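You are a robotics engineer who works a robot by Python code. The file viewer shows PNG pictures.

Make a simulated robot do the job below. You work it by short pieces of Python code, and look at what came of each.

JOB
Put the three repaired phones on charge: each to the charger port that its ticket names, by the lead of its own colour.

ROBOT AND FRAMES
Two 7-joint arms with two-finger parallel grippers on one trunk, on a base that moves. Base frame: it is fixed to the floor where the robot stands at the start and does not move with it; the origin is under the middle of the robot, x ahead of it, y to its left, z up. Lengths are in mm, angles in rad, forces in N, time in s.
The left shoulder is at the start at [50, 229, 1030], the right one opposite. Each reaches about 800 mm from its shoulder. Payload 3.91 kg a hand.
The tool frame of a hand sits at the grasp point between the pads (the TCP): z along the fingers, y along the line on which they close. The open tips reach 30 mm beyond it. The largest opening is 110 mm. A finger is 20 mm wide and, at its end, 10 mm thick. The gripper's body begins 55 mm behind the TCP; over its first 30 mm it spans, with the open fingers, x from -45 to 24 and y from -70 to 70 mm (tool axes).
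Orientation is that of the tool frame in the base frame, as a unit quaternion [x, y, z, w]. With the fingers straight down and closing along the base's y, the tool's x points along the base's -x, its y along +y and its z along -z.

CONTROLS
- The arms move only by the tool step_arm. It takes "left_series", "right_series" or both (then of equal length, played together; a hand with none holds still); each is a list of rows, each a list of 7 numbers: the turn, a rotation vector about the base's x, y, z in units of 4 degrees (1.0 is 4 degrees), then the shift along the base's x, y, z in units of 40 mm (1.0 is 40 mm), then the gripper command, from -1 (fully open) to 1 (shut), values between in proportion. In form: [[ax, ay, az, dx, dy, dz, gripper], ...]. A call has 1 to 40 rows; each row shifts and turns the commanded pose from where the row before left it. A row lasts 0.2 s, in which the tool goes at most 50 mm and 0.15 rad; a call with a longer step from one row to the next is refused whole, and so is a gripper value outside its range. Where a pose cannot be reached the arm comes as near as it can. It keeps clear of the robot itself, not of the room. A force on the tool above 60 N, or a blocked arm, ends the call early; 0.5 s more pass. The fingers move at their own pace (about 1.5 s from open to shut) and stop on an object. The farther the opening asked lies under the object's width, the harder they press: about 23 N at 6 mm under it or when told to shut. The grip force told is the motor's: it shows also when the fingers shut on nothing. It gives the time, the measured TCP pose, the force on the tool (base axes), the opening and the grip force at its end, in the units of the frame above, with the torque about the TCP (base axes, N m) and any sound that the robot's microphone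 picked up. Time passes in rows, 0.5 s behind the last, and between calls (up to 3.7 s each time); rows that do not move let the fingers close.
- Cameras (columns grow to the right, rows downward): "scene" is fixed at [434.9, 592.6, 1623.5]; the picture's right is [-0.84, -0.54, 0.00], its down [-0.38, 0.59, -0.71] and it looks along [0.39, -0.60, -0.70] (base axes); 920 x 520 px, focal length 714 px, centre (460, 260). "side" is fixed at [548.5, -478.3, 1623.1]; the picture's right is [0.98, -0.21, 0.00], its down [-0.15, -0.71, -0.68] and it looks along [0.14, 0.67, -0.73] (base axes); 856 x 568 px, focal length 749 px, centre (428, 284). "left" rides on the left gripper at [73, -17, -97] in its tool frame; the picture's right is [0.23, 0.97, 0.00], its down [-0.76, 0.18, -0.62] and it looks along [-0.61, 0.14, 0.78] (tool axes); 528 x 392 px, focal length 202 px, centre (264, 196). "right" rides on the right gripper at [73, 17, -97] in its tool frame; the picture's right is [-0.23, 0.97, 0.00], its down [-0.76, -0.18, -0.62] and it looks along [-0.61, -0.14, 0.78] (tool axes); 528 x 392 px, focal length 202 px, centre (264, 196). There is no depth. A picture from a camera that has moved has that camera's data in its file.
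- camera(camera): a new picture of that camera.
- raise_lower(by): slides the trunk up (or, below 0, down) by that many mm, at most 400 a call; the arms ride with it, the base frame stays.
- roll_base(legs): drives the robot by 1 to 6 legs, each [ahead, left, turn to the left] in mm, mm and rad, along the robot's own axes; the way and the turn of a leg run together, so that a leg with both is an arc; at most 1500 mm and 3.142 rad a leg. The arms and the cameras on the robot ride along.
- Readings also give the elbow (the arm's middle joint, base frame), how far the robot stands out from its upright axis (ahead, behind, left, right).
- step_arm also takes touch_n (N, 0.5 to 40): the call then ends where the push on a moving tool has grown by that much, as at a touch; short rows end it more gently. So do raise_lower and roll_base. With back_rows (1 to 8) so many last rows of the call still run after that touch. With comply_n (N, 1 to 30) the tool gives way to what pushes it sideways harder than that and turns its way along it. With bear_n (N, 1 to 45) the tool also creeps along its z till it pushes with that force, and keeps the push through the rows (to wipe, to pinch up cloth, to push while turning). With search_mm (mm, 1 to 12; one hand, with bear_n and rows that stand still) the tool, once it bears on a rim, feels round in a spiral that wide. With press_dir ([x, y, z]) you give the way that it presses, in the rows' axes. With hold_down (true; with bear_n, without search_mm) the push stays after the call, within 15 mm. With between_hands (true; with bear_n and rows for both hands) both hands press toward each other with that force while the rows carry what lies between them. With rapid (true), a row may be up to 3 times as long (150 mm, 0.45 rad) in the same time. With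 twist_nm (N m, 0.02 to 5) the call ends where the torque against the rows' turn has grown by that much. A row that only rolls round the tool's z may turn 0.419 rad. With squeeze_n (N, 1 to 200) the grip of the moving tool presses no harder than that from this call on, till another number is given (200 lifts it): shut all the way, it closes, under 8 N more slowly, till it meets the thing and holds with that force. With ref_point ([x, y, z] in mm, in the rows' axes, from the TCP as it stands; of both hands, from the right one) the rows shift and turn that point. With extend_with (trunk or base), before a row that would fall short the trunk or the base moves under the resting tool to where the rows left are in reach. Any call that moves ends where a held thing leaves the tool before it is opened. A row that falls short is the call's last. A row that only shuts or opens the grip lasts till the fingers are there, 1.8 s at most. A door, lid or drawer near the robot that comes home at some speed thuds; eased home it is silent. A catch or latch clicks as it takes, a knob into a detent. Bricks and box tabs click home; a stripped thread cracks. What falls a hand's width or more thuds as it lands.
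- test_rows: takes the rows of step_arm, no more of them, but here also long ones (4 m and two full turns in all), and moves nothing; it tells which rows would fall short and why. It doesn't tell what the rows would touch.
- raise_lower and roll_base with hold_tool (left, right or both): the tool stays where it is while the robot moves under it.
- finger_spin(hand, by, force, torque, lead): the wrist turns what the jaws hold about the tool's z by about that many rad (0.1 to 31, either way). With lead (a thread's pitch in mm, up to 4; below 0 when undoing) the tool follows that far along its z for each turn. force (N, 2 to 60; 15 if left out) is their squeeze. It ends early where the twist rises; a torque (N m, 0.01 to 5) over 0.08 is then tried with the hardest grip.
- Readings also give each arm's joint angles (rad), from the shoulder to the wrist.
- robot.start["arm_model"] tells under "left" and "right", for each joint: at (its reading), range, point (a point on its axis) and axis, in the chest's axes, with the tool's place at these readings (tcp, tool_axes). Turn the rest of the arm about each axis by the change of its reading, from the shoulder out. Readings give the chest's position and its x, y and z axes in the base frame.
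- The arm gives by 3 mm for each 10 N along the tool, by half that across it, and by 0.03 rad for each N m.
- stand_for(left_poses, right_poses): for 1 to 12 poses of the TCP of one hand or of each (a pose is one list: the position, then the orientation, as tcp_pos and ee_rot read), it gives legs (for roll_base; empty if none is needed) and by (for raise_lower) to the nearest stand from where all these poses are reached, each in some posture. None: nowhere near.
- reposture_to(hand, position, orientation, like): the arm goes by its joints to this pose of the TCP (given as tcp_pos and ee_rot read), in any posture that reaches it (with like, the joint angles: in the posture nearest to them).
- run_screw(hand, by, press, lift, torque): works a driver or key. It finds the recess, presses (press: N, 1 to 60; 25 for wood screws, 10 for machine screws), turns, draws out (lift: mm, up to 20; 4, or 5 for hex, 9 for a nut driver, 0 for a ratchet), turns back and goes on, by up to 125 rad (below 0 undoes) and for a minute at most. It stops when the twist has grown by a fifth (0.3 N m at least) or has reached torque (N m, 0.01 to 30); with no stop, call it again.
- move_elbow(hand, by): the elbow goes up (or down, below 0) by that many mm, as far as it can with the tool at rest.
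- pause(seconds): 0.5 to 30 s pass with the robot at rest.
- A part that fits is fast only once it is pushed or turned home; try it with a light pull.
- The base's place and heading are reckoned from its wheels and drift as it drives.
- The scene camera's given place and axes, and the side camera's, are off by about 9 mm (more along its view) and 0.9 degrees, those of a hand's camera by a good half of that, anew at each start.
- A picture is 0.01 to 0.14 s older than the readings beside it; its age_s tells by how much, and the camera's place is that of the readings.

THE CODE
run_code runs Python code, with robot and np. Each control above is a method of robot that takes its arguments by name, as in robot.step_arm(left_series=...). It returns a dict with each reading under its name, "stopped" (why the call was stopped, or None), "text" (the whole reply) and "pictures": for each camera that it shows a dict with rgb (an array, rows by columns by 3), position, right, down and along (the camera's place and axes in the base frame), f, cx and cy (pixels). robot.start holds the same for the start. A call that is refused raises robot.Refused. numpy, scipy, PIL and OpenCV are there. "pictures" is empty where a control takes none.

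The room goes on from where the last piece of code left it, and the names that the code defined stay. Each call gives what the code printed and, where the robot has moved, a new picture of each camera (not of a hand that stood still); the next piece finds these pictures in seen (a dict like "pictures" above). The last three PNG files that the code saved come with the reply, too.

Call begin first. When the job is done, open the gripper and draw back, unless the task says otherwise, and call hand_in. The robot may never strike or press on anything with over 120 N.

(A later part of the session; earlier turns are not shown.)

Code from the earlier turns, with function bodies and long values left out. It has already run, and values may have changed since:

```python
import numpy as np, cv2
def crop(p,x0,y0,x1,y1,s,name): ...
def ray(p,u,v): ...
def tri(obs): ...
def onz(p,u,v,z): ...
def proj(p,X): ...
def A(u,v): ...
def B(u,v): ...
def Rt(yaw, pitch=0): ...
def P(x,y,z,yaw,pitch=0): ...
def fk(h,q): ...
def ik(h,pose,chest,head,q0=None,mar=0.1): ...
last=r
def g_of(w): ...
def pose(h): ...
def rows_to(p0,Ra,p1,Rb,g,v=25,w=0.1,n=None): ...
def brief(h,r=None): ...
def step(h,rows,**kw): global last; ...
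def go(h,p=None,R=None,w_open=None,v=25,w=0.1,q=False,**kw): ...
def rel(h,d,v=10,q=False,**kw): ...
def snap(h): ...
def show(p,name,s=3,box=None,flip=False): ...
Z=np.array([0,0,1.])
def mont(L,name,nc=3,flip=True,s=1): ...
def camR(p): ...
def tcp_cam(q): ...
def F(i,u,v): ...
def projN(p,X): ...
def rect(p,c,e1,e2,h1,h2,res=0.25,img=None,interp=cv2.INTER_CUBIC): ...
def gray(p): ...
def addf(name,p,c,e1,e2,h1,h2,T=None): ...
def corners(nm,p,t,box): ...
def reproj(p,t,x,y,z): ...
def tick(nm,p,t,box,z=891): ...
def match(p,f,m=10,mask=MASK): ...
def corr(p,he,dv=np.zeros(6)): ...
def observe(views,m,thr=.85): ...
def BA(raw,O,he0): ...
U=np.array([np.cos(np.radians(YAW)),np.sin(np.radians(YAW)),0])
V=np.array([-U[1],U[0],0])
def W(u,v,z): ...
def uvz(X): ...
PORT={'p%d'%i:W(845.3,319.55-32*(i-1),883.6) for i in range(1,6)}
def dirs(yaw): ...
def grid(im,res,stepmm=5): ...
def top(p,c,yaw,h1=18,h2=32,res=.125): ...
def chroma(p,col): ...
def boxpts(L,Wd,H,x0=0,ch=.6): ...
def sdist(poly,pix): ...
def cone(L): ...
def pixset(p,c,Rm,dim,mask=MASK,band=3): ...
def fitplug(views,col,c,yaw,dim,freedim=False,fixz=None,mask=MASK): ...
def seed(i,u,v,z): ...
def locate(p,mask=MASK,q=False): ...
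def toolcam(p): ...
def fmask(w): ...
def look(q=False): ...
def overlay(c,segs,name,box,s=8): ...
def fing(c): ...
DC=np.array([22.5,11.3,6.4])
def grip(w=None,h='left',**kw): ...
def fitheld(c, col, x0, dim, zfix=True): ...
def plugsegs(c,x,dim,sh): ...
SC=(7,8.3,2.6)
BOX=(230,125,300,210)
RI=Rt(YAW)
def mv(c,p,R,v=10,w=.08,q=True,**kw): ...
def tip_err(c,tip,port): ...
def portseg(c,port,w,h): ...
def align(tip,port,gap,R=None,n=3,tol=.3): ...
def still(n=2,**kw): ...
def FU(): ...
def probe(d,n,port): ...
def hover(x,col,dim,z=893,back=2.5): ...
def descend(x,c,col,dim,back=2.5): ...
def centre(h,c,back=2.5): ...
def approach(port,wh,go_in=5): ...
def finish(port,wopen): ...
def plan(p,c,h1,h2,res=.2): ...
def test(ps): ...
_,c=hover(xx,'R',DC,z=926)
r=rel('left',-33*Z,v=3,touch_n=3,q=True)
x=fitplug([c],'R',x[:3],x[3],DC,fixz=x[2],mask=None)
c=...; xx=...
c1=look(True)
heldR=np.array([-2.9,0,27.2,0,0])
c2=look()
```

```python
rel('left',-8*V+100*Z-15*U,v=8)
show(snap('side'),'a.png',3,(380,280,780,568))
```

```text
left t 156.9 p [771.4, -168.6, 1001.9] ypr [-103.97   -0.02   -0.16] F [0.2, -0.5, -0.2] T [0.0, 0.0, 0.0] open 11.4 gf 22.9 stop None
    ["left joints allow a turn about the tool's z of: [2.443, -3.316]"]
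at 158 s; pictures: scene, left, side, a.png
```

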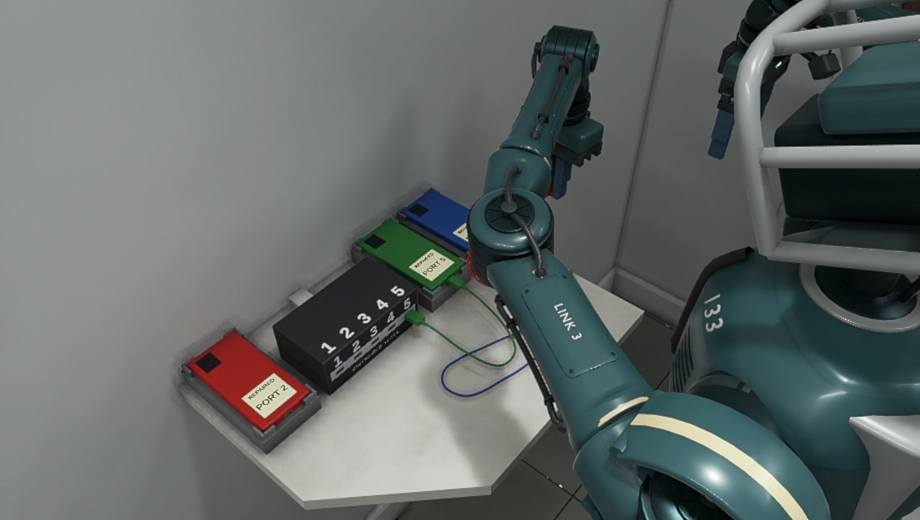

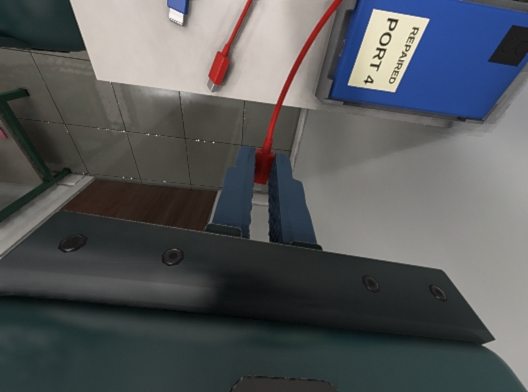

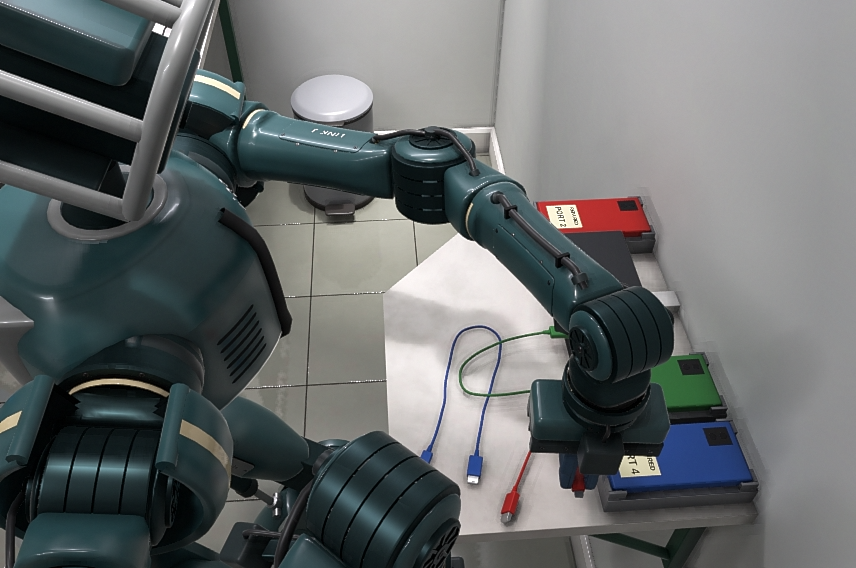

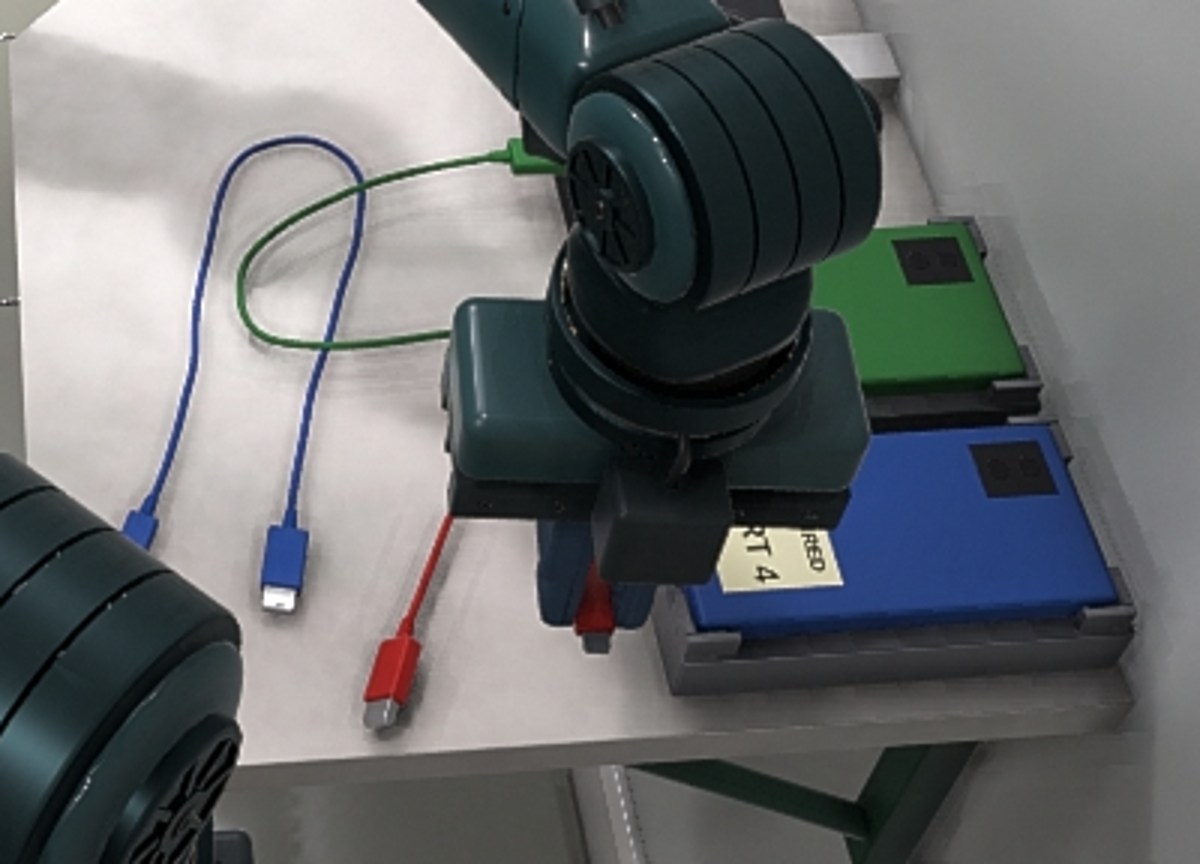

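```python
rel('left',40*Z+15*V,v=8,q=True)
r=robot.raise_lower(by=130,touch_n=10);last={**last,**r};brief('left')
show(snap('side'),'a.png',2,(380,180,856,568));show(snap('scene'),'b.png',3,(380,60,700,420))
```

```text
left t 168.3 p [772.2, -155.3, 1171.3] ypr [-103.65   -0.02   -0.16] F [-0.1, -0.1, -0.7] T [-0.03, -0.02, -0.01] open 11.4 gf 22.9 stop None
at 169 s; pictures: scene, right, left, side, a.png, b.png
```

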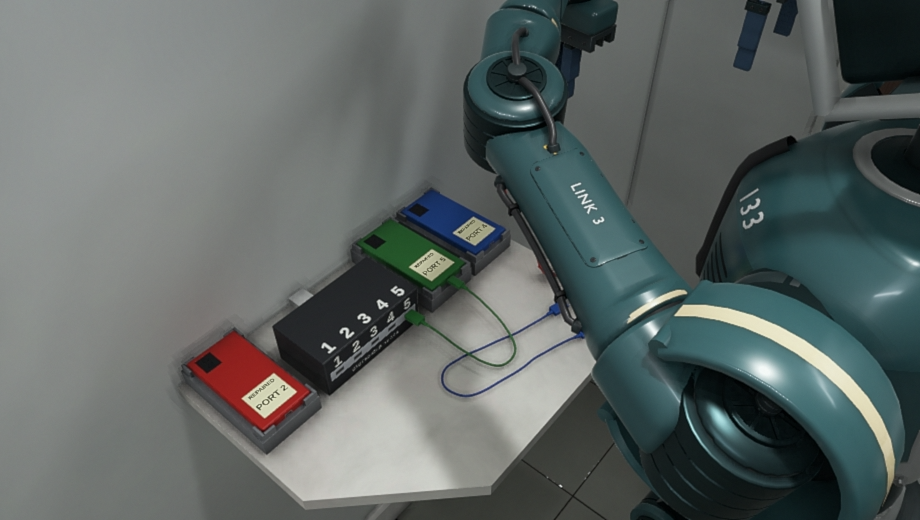

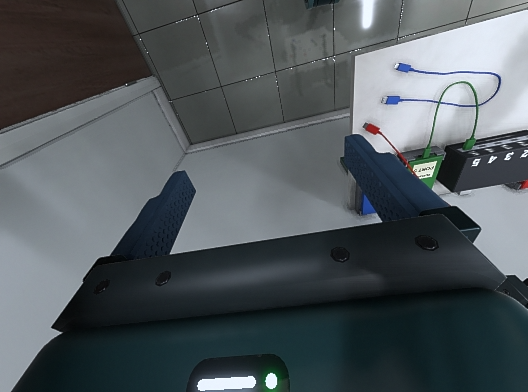

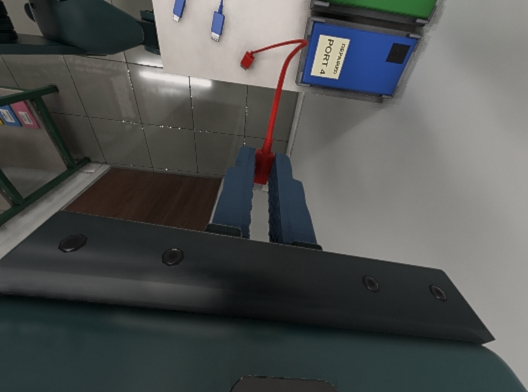

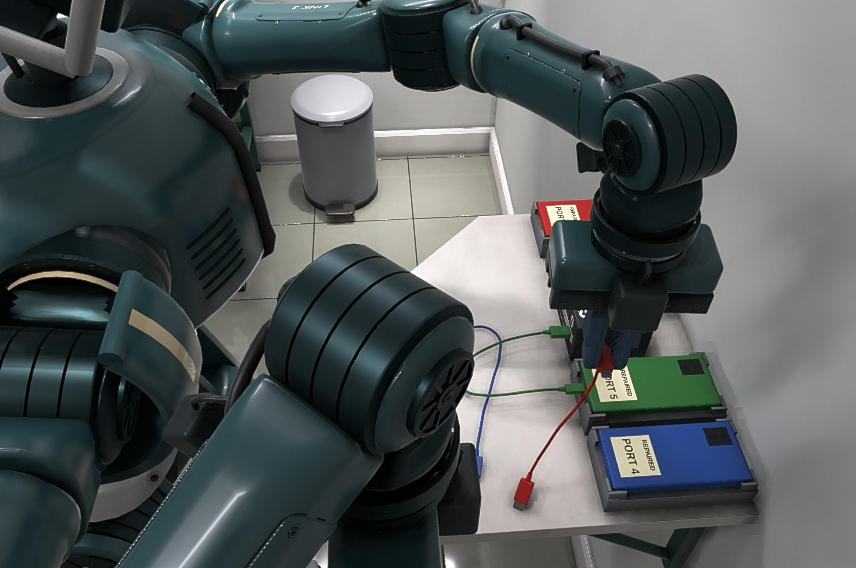

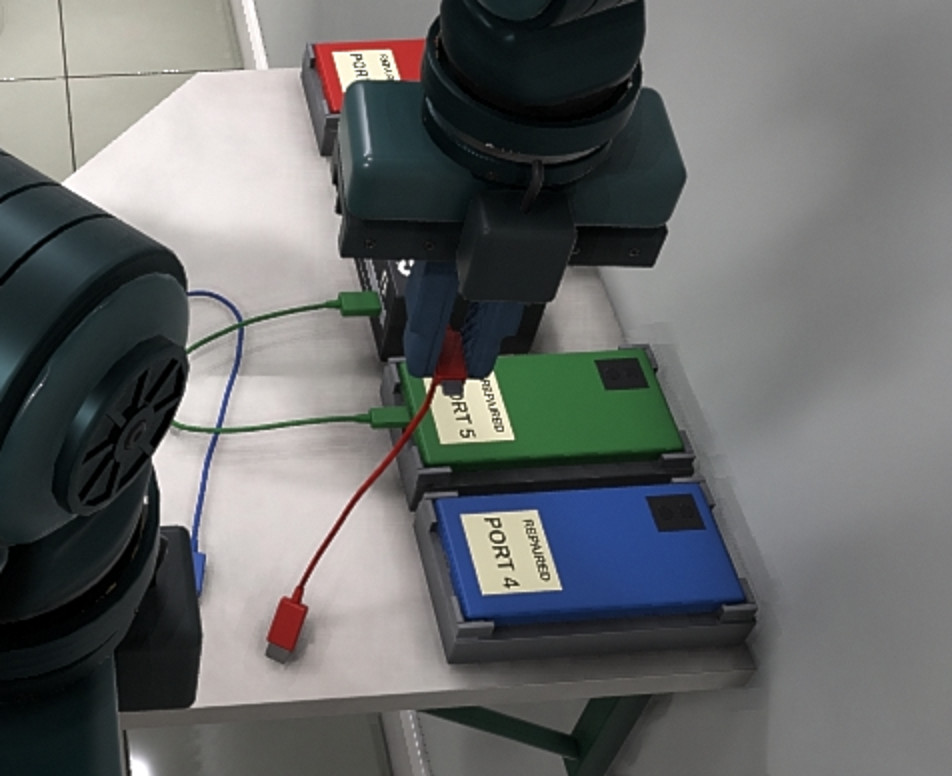

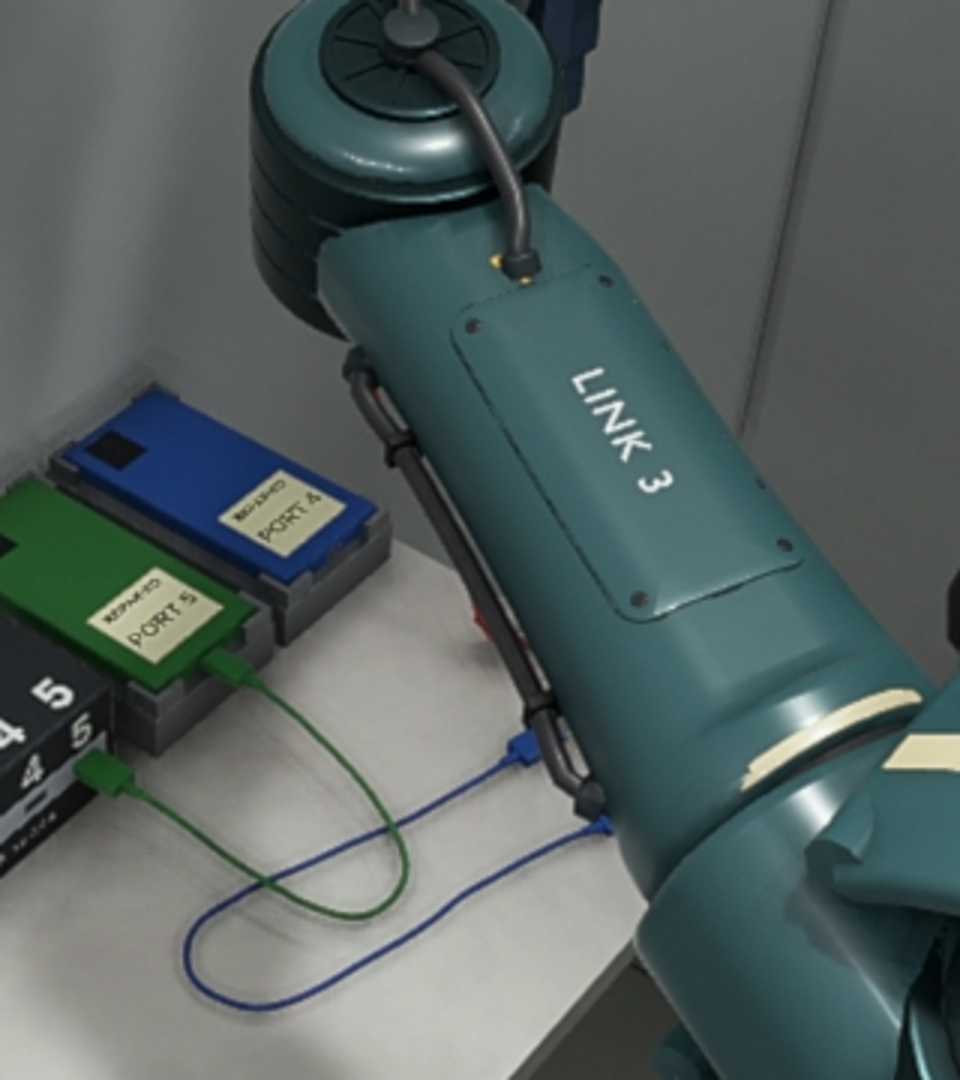

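```python
r=robot.raise_lower(by=55,touch_n=10);last={**last,**r};print(r['trunk travel left (down, up)'])
rel('left',28*Z+20*V,v=6)
test([(W(790,150,1252),Rt(-60)),(W(800,345,1252),RI),(W(800,345,1100),RI)])
```

```text
[-495.0, 8.0]
left t 174.6 p [776.2, -135.0, 1254.9] ypr [-103.65   -0.09   -0.07] F [-0.4, 0.3, 0.0] T [0.01, 0.02, 0.0] open 11.4 gf 23.3 stop None
    ["left joints allow a turn about the tool's z of: [2.443, -3.491]"]
7 every row is in reach
at 175 s; pictures: scene, right, left, side
```

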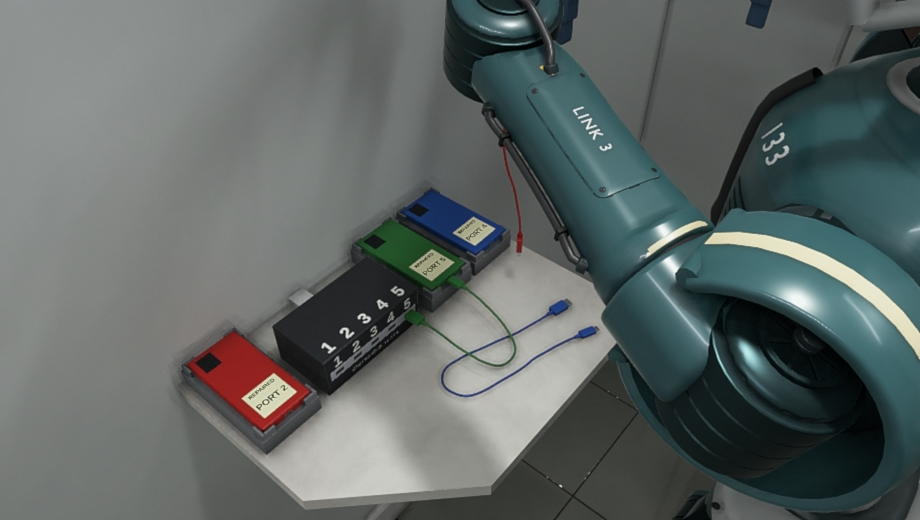

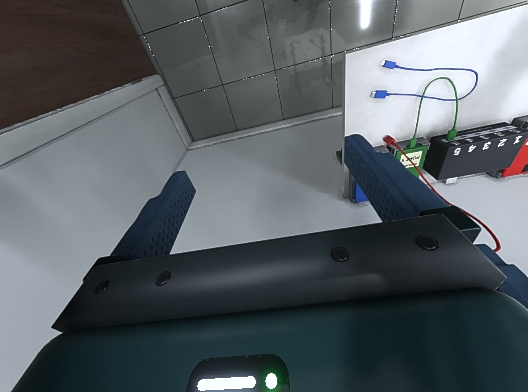

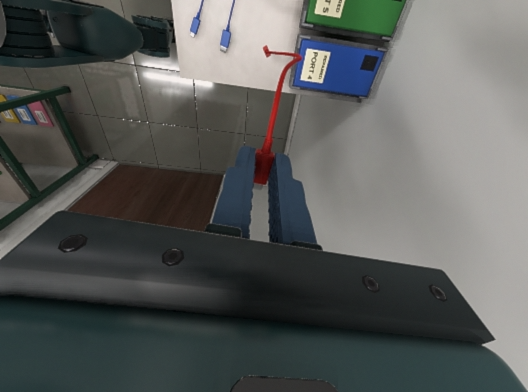

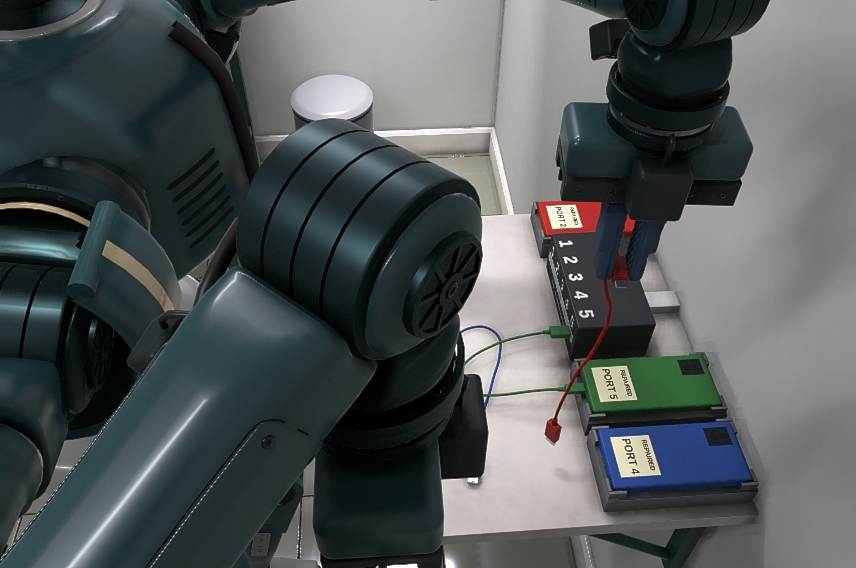

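```python
print(tri([(seen['side'],553,441),(seen['scene'],520,252)]))
go('left',W(790,150,1252),Rt(-60),v=10,w=.05,q=True)
go('left',W(805,345,1252),RI,v=10,w=.05)
r=robot.pause(seconds=2);last={**last,**r}
ps=snap('side');pc=snap('scene')
```

```text
(array([768.79, -83.3 , 910.47]), [4.48, 4.48])
left t 184.5 p [840.9, 234.3, 1251.7] ypr [-7.68 -0.02 -0.34] F [-0.5, -0.2, -0.3] T [0.02, -0.02, 0.02] open 11.4 gf 23.2 stop None
    ["left joints allow a turn about the tool's z of: [3.84, -2.094]"]
at 188 s; pictures: scene, left, side
```

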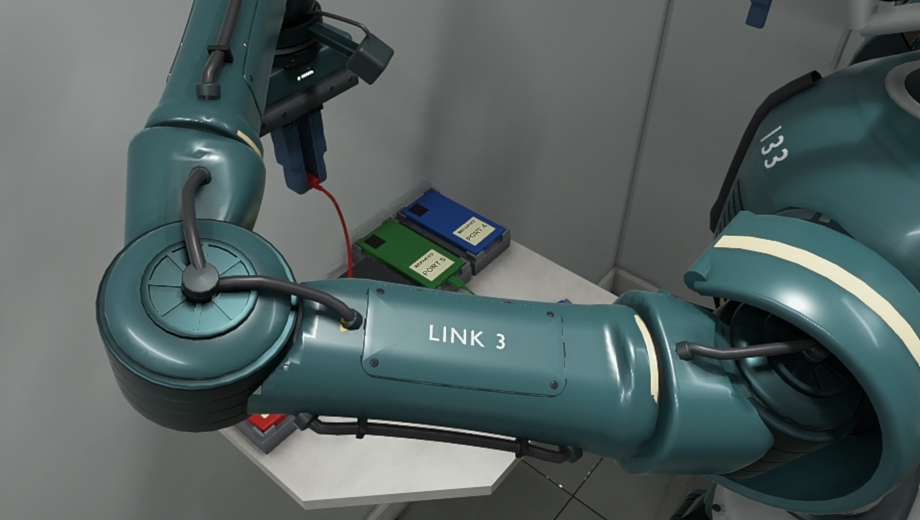

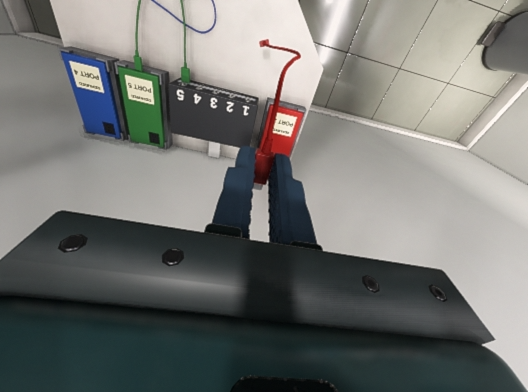

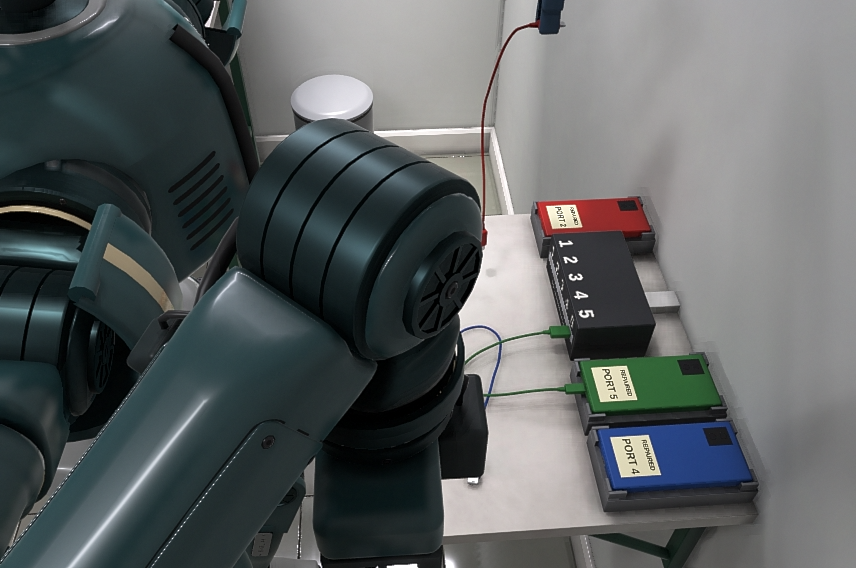

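```python
c=look(True)
X,e=tri([(ps,484,243),(c,264,43)]);print(uvz(X),e)
rel('left',25*U-12*V,v=4,q=True)
r=robot.pause(seconds=1);last={**last,**r}
r=robot.raise_lower(by=-80,touch_n=10);last={**last,**r};brief('left')
rel('left',-35*U+15*V-70*Z,v=6,q=True)
r=robot.raise_lower(by=-100,touch_n=10);last={**last,**r};brief('left')
show(snap('left'),'a.png',3,flip=True)
```

```text
[744.1  331.89 917.52] [3.22, 3.22]
left t 196.3 p [865.3, 217.7, 1172.9] ypr [-7.8  -0.02 -0.34] F [0.1, 0.6, 0.6] T [-0.01, -0.02, 0.0] open 11.4 gf 23.6 stop None
left t 206.2 p [833.6, 237.1, 1002.7] ypr [-7.8  -0.02 -0.34] F [-0.3, 0.0, 0.1] T [-0.01, 0.0, 0.01] open 11.4 gf 23.1 stop None
at 206 s; pictures: scene, right, left, side, a.png
```

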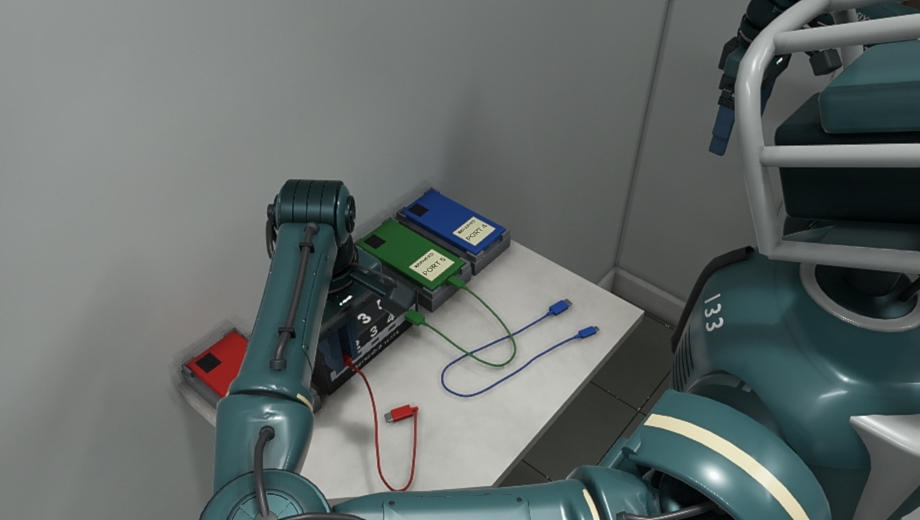

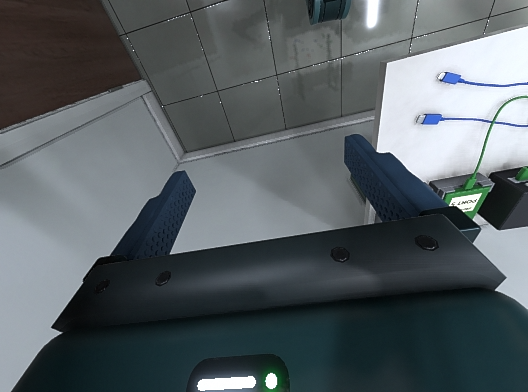

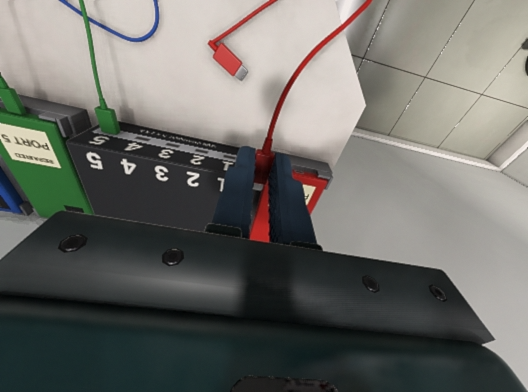

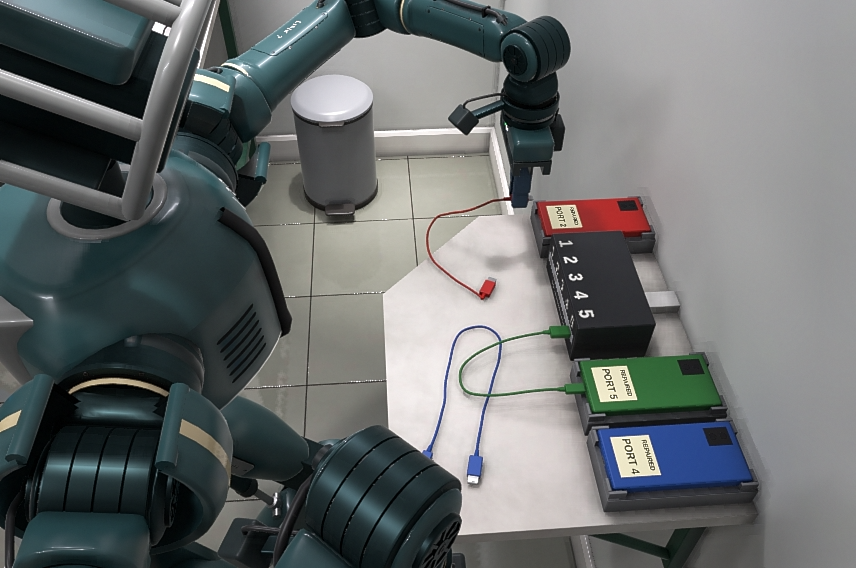

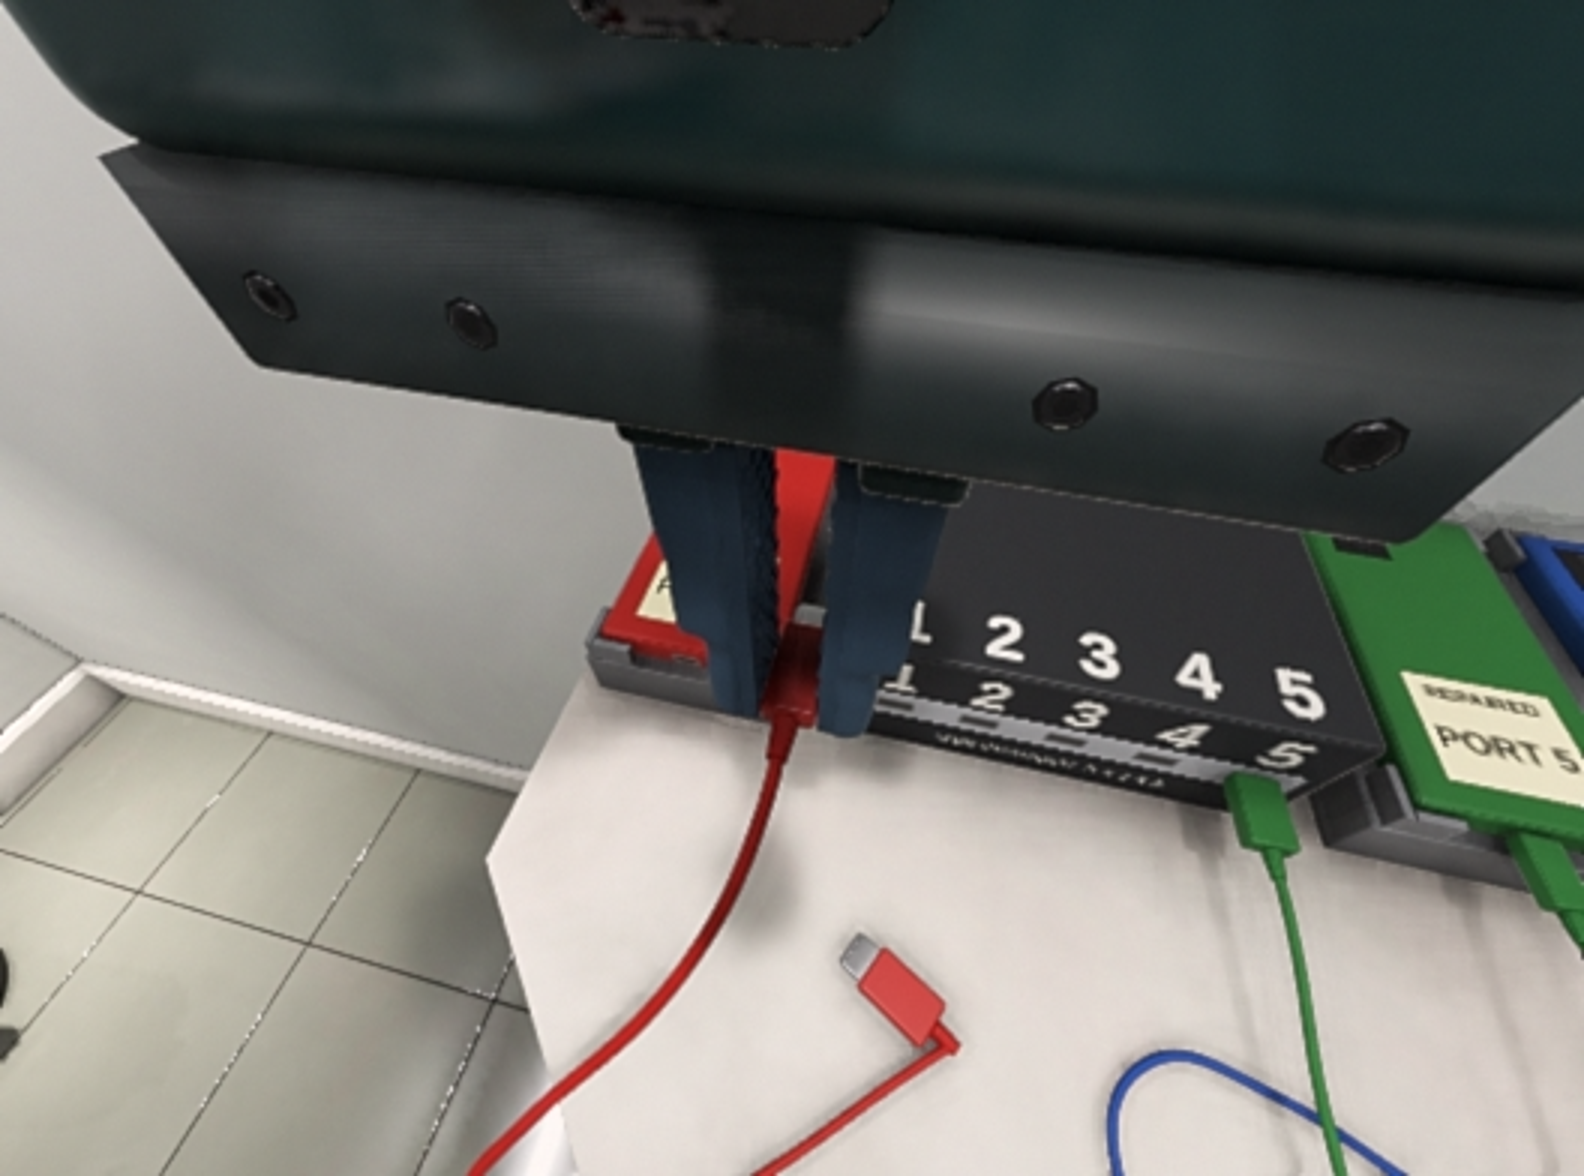

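```python
held=heldR;tip=held[:3]+[-17.7,0,0]
c=look()
mv(c,PORT['R']-20*U+6*Z-RI.apply(tip),RI,v=7)
c=align(tip,PORT['R'],8)
overlay(c,plugsegs(c,held,DC,(6.5,8.3,2.6))+portseg(c,PORT['R'],9.3,3.5),'a.png',(210,125,320,235),9);
```

```text
loc n 15 rms 0.09 tcp uvz [ 793.51  348.47 1004.07] ypr [-7.89  0.01 -0.31] read [ 793.71  348.04 1002.7 ]
 nf 5 tip-port uvz [-20.73   0.34   5.8 ] ypr [-7.34  0.28  0.05]
 nf 4 tip-port uvz [-8.14 -0.26  0.48] ypr [-7.93 -0.28  0.08]
 nf 4 tip-port uvz [-8.36 -0.19 -0.36] ypr [-7.82  0.39  0.13]
 nf 4 tip-port uvz [-8.39 -0.06  0.02] ypr [-7.88  0.09 -0.2 ]
at 211 s; pictures: scene, left, side, a.png
```

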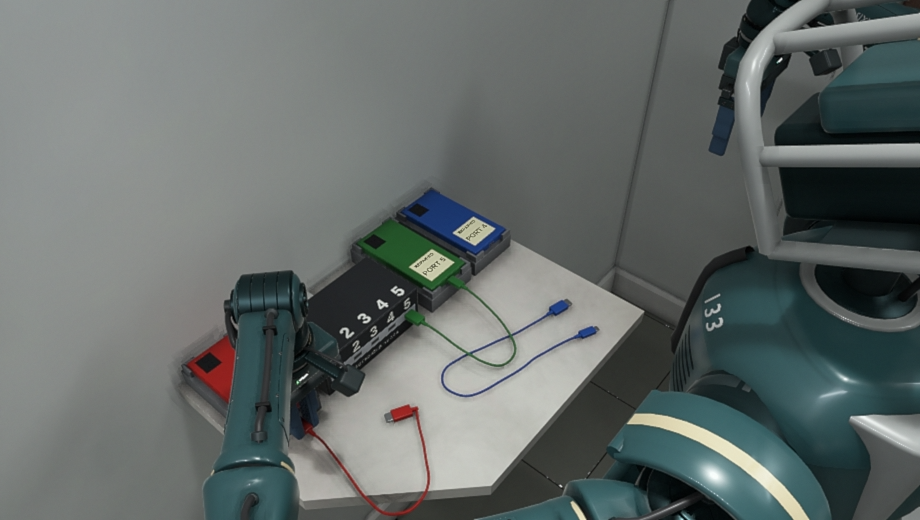

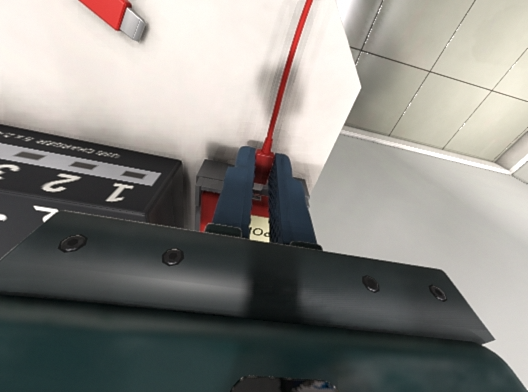

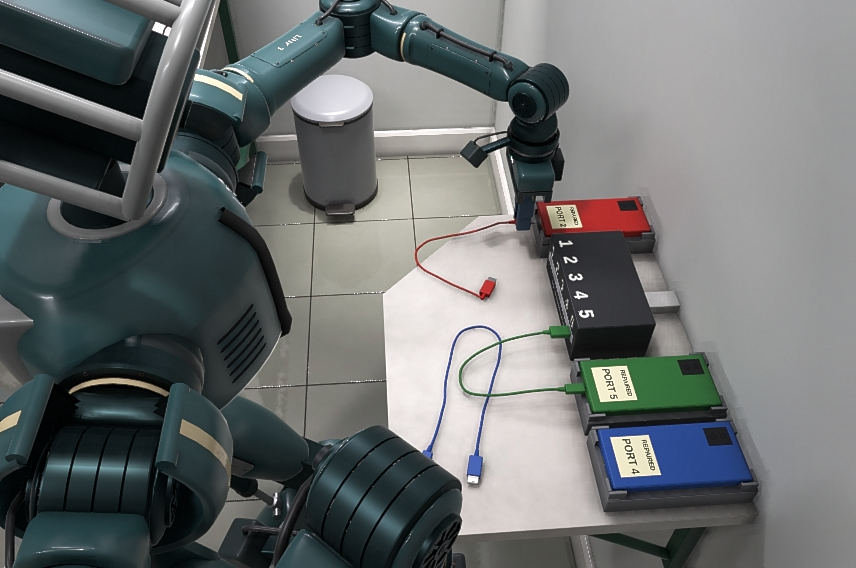

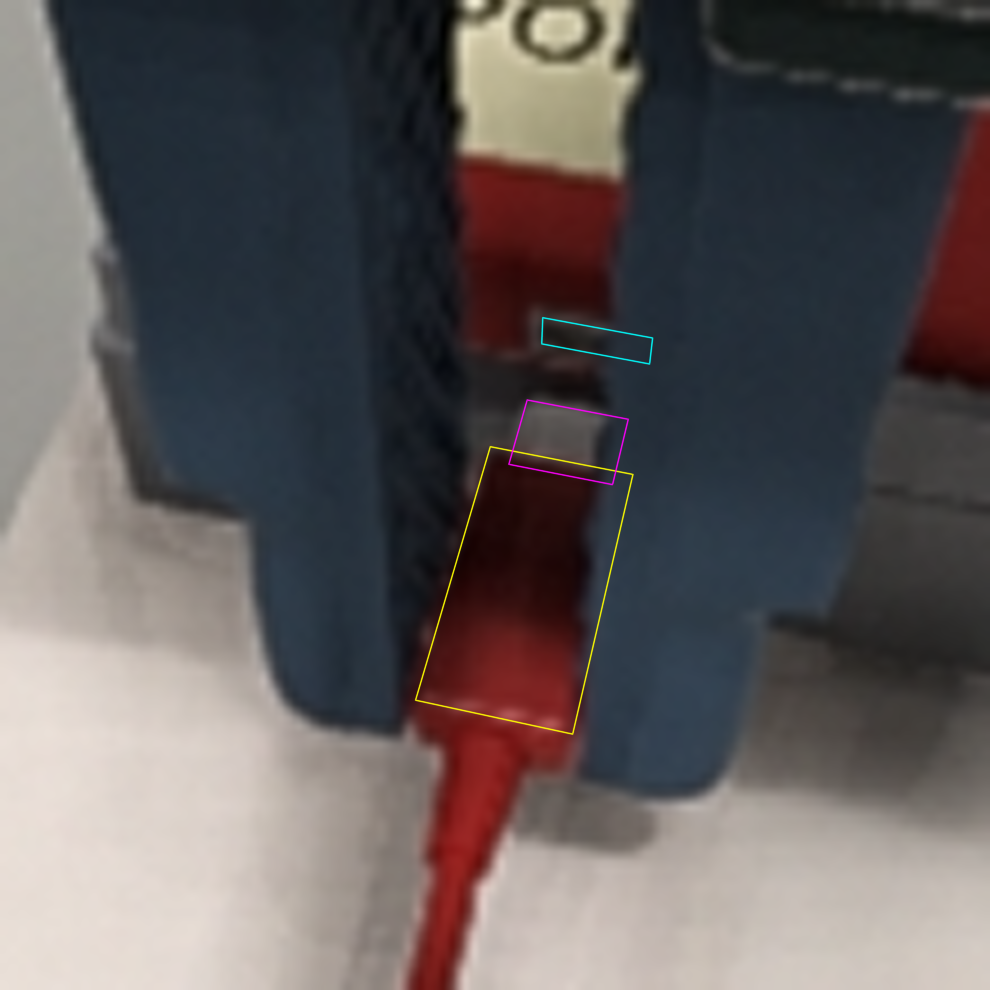

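```python
c=approach(PORT['R'],(9.3,3.5),go_in=4)
```

```text
nf 4 tip-port uvz [-2.1  -0.31 -0.42] ypr [-7.98  0.08 -0.32]
 nf 4 tip-port uvz [-1.47 -0.32 -0.3 ] ypr [-8.01 -0.31 -0.07]
 nf 4 tip-port uvz [-2.08  1.01  0.78] ypr [-7.45  0.02  0.43]
left t 215.3 p [872.7, 288.7, 910.4] ypr [-7.45  0.26  0.44] F [-2.5, 0.6, -0.6] T [0.02, 0.1, -0.03] open 11.4 gf 23.3 stop None
    ["left joints allow a turn about the tool's z of: [3.665, -2.269]"]
loc n 4 rms 0.02 tcp uvz [825.25 404.89 910.67] ypr [-7.44  0.24  0.43] read [825.44 404.47 910.4 ]
[ 0.63  0.52 -0.02]
at 215 s; pictures: scene, left, side, a.png
```

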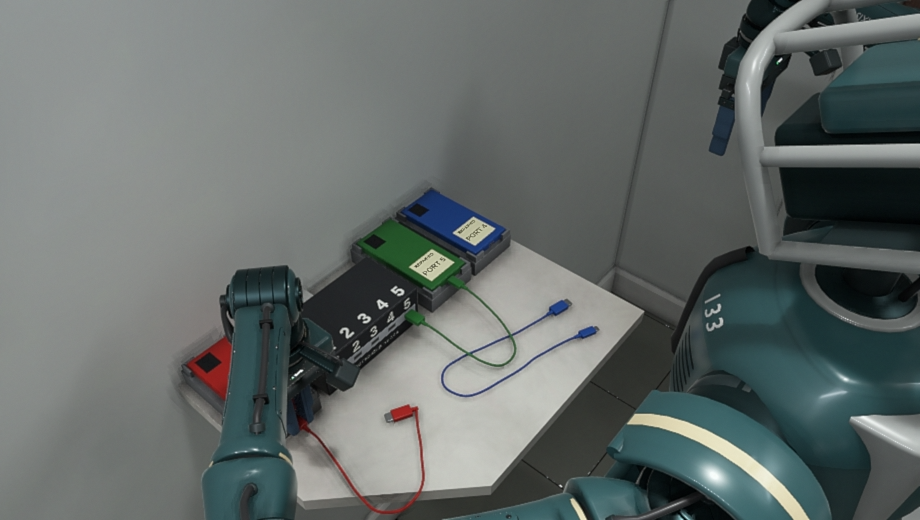

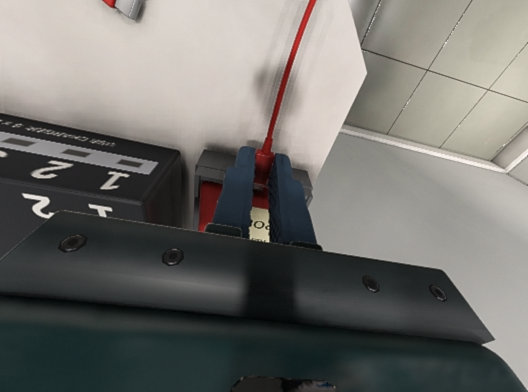

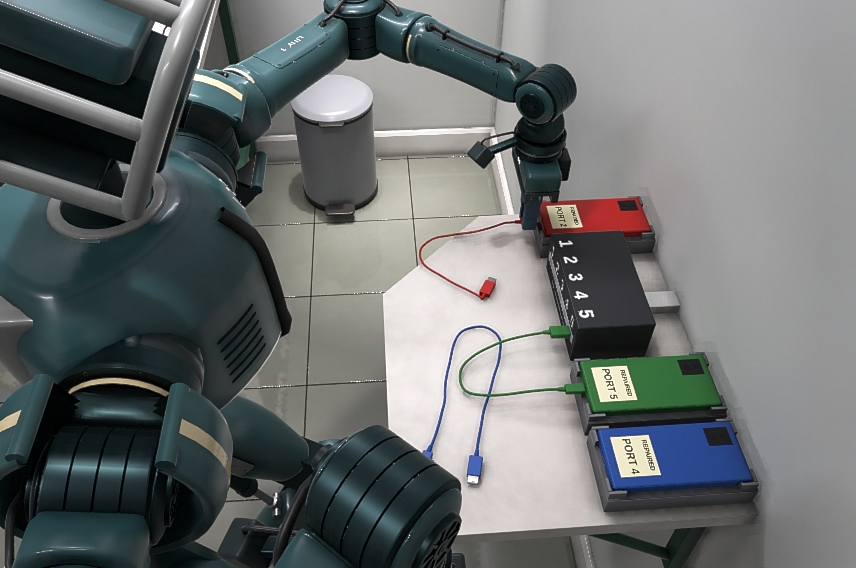

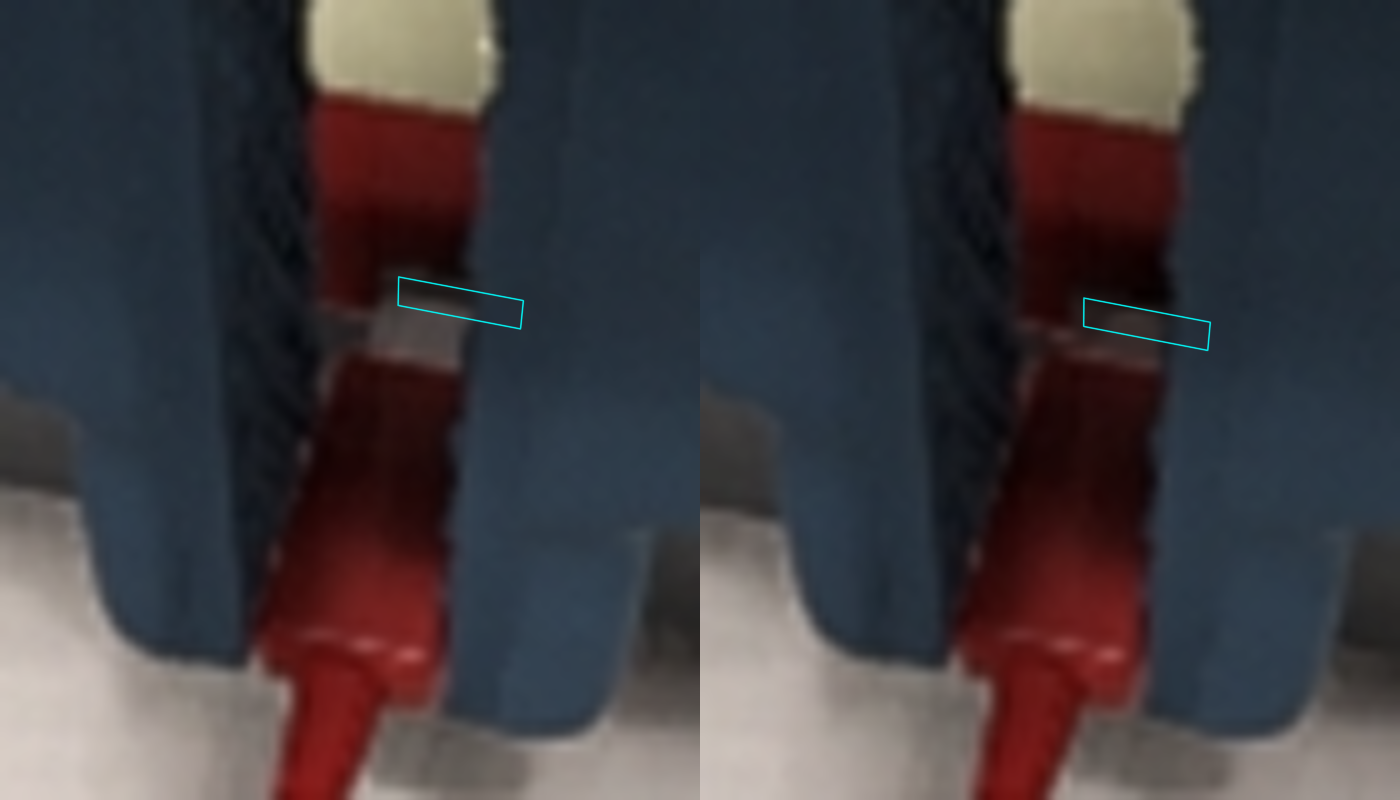

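```python
still(3,bear_n=10,search_mm=2.5,press_dir=U.tolist())
c=look();print(tip_err(c,tip,PORT['R']))
overlay(c,portseg(c,PORT['R'],9.3,3.5)+plugsegs(c,held,DC,SC)[:1],'a.png',(230,140,300,220),10);
```

```text
left t 222.9 p [876.6, 288.4, 910.9] ypr [-7.44  1.31  0.72] F [-1.3, -0.3, -0.6] T [0.04, 0.03, 0.02] open 11.4 gf 23.2 stop stopped in row 3 (left hand): it sank and bears again, or is held from two sides; the commanded pose is now the measured one
    ["left joints allow a turn about the tool's z of: [3.665, -2.269]", 'the left tool went since the first touch: [4.6, -1.6, 0.2]', 'heard: snap', 'stopped in row 3 (left hand): it sank and bears again, or is held from two sides; the commanded pose is now the measured one']
loc n 4 rms 0.02 tcp uvz [830.56 404.15 910.78] ypr [-7.44  1.25  0.75] read [829.35 404.7  910.9 ]
[ 5.46 -0.07 -0.26]
at 223 s; pictures: scene, left, side, a.png
```

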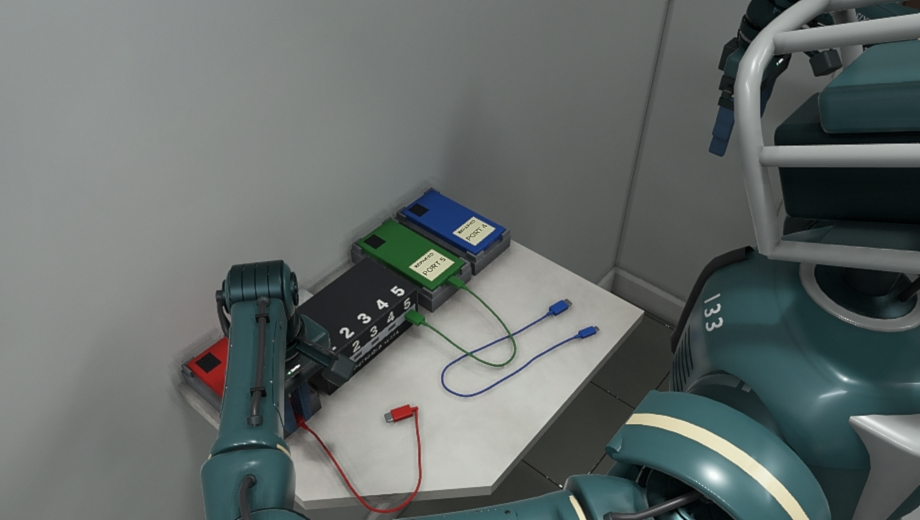

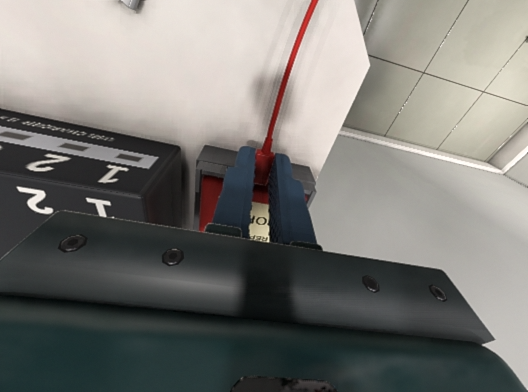

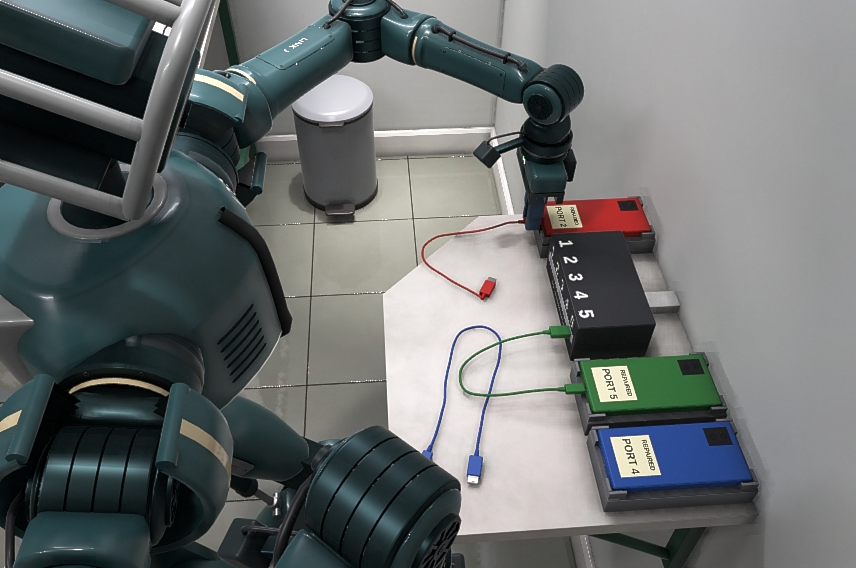

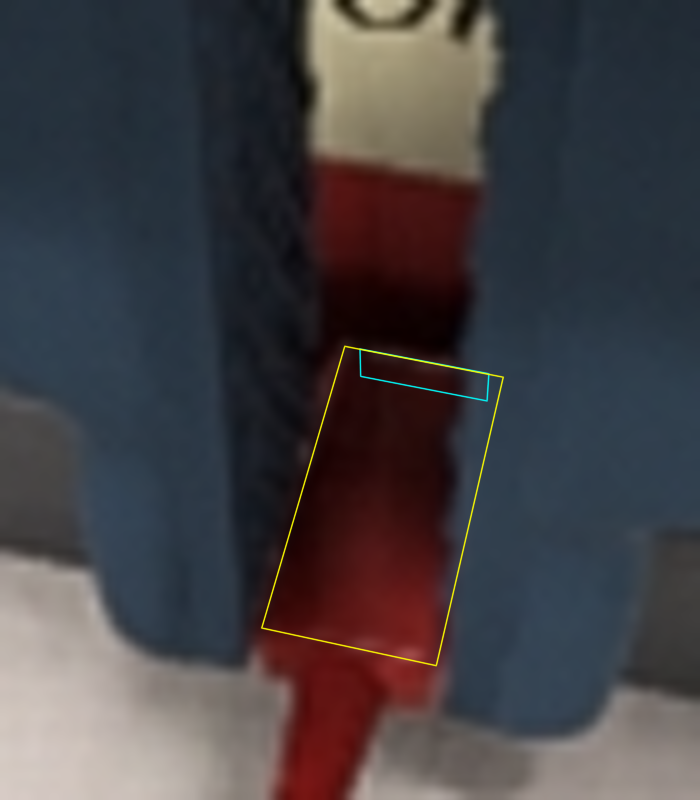

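```python
for i in range(7):
    probe(0.8,1,PORT['R'])
    if FU()[0]<-8: break
probe(-0.8,12,PORT['R'])
for i in range(8):
    probe(0.9,1,PORT['R'])
    if FU()[0]<-5: break
probe(-0.8,1,PORT['R'])
```

```text
d 0.8 F [-4.1   0.45  0.2 ] tip [ 5.44 -0.07 -0.18] [] None
 d 0.8 F [-5.52 -0.25  0.4 ] tip [ 5.46 -0.09 -0.27] [] None
 d 0.8 F [-8.37  0.67  2.3 ] tip [ 5.47 -0.06 -0.11] [] None
 d -0.8 F [-7.45  0.59  3.5 ] tip [ 5.46 -0.05 -0.08] [] None
 d -0.8 F [-6.88 -0.64  1.9 ] tip [ 5.47 -0.1  -0.25] [] None
 d -0.8 F [-2.75 -0.58  2.1 ] tip [ 5.54 -0.05 -0.13] [] None
 d -0.8 F [-0.81 -0.72  2.  ] tip [ 5.5   0.01 -0.14] [] None
 d -0.8 F [ 2.9  -0.51  3.2 ] tip [ 4.8  -0.03 -0.17] [] None
 d 0.9 F [1.16 0.36 2.2 ] tip [ 4.81  0.04 -0.14] [] None
 d 0.9 F [-2.38 -0.33  0.5 ] tip [ 5.49 -0.03 -0.1 ] [] None
 d 0.9 F [-5.23  1.3   2.  ] tip [ 5.48 -0.02 -0.09] [] None
 d -0.8 F [-4.67  0.17  3.3 ] tip [ 5.49 -0.03 -0.1 ] [] None
at 234 s; pictures: scene, side
```

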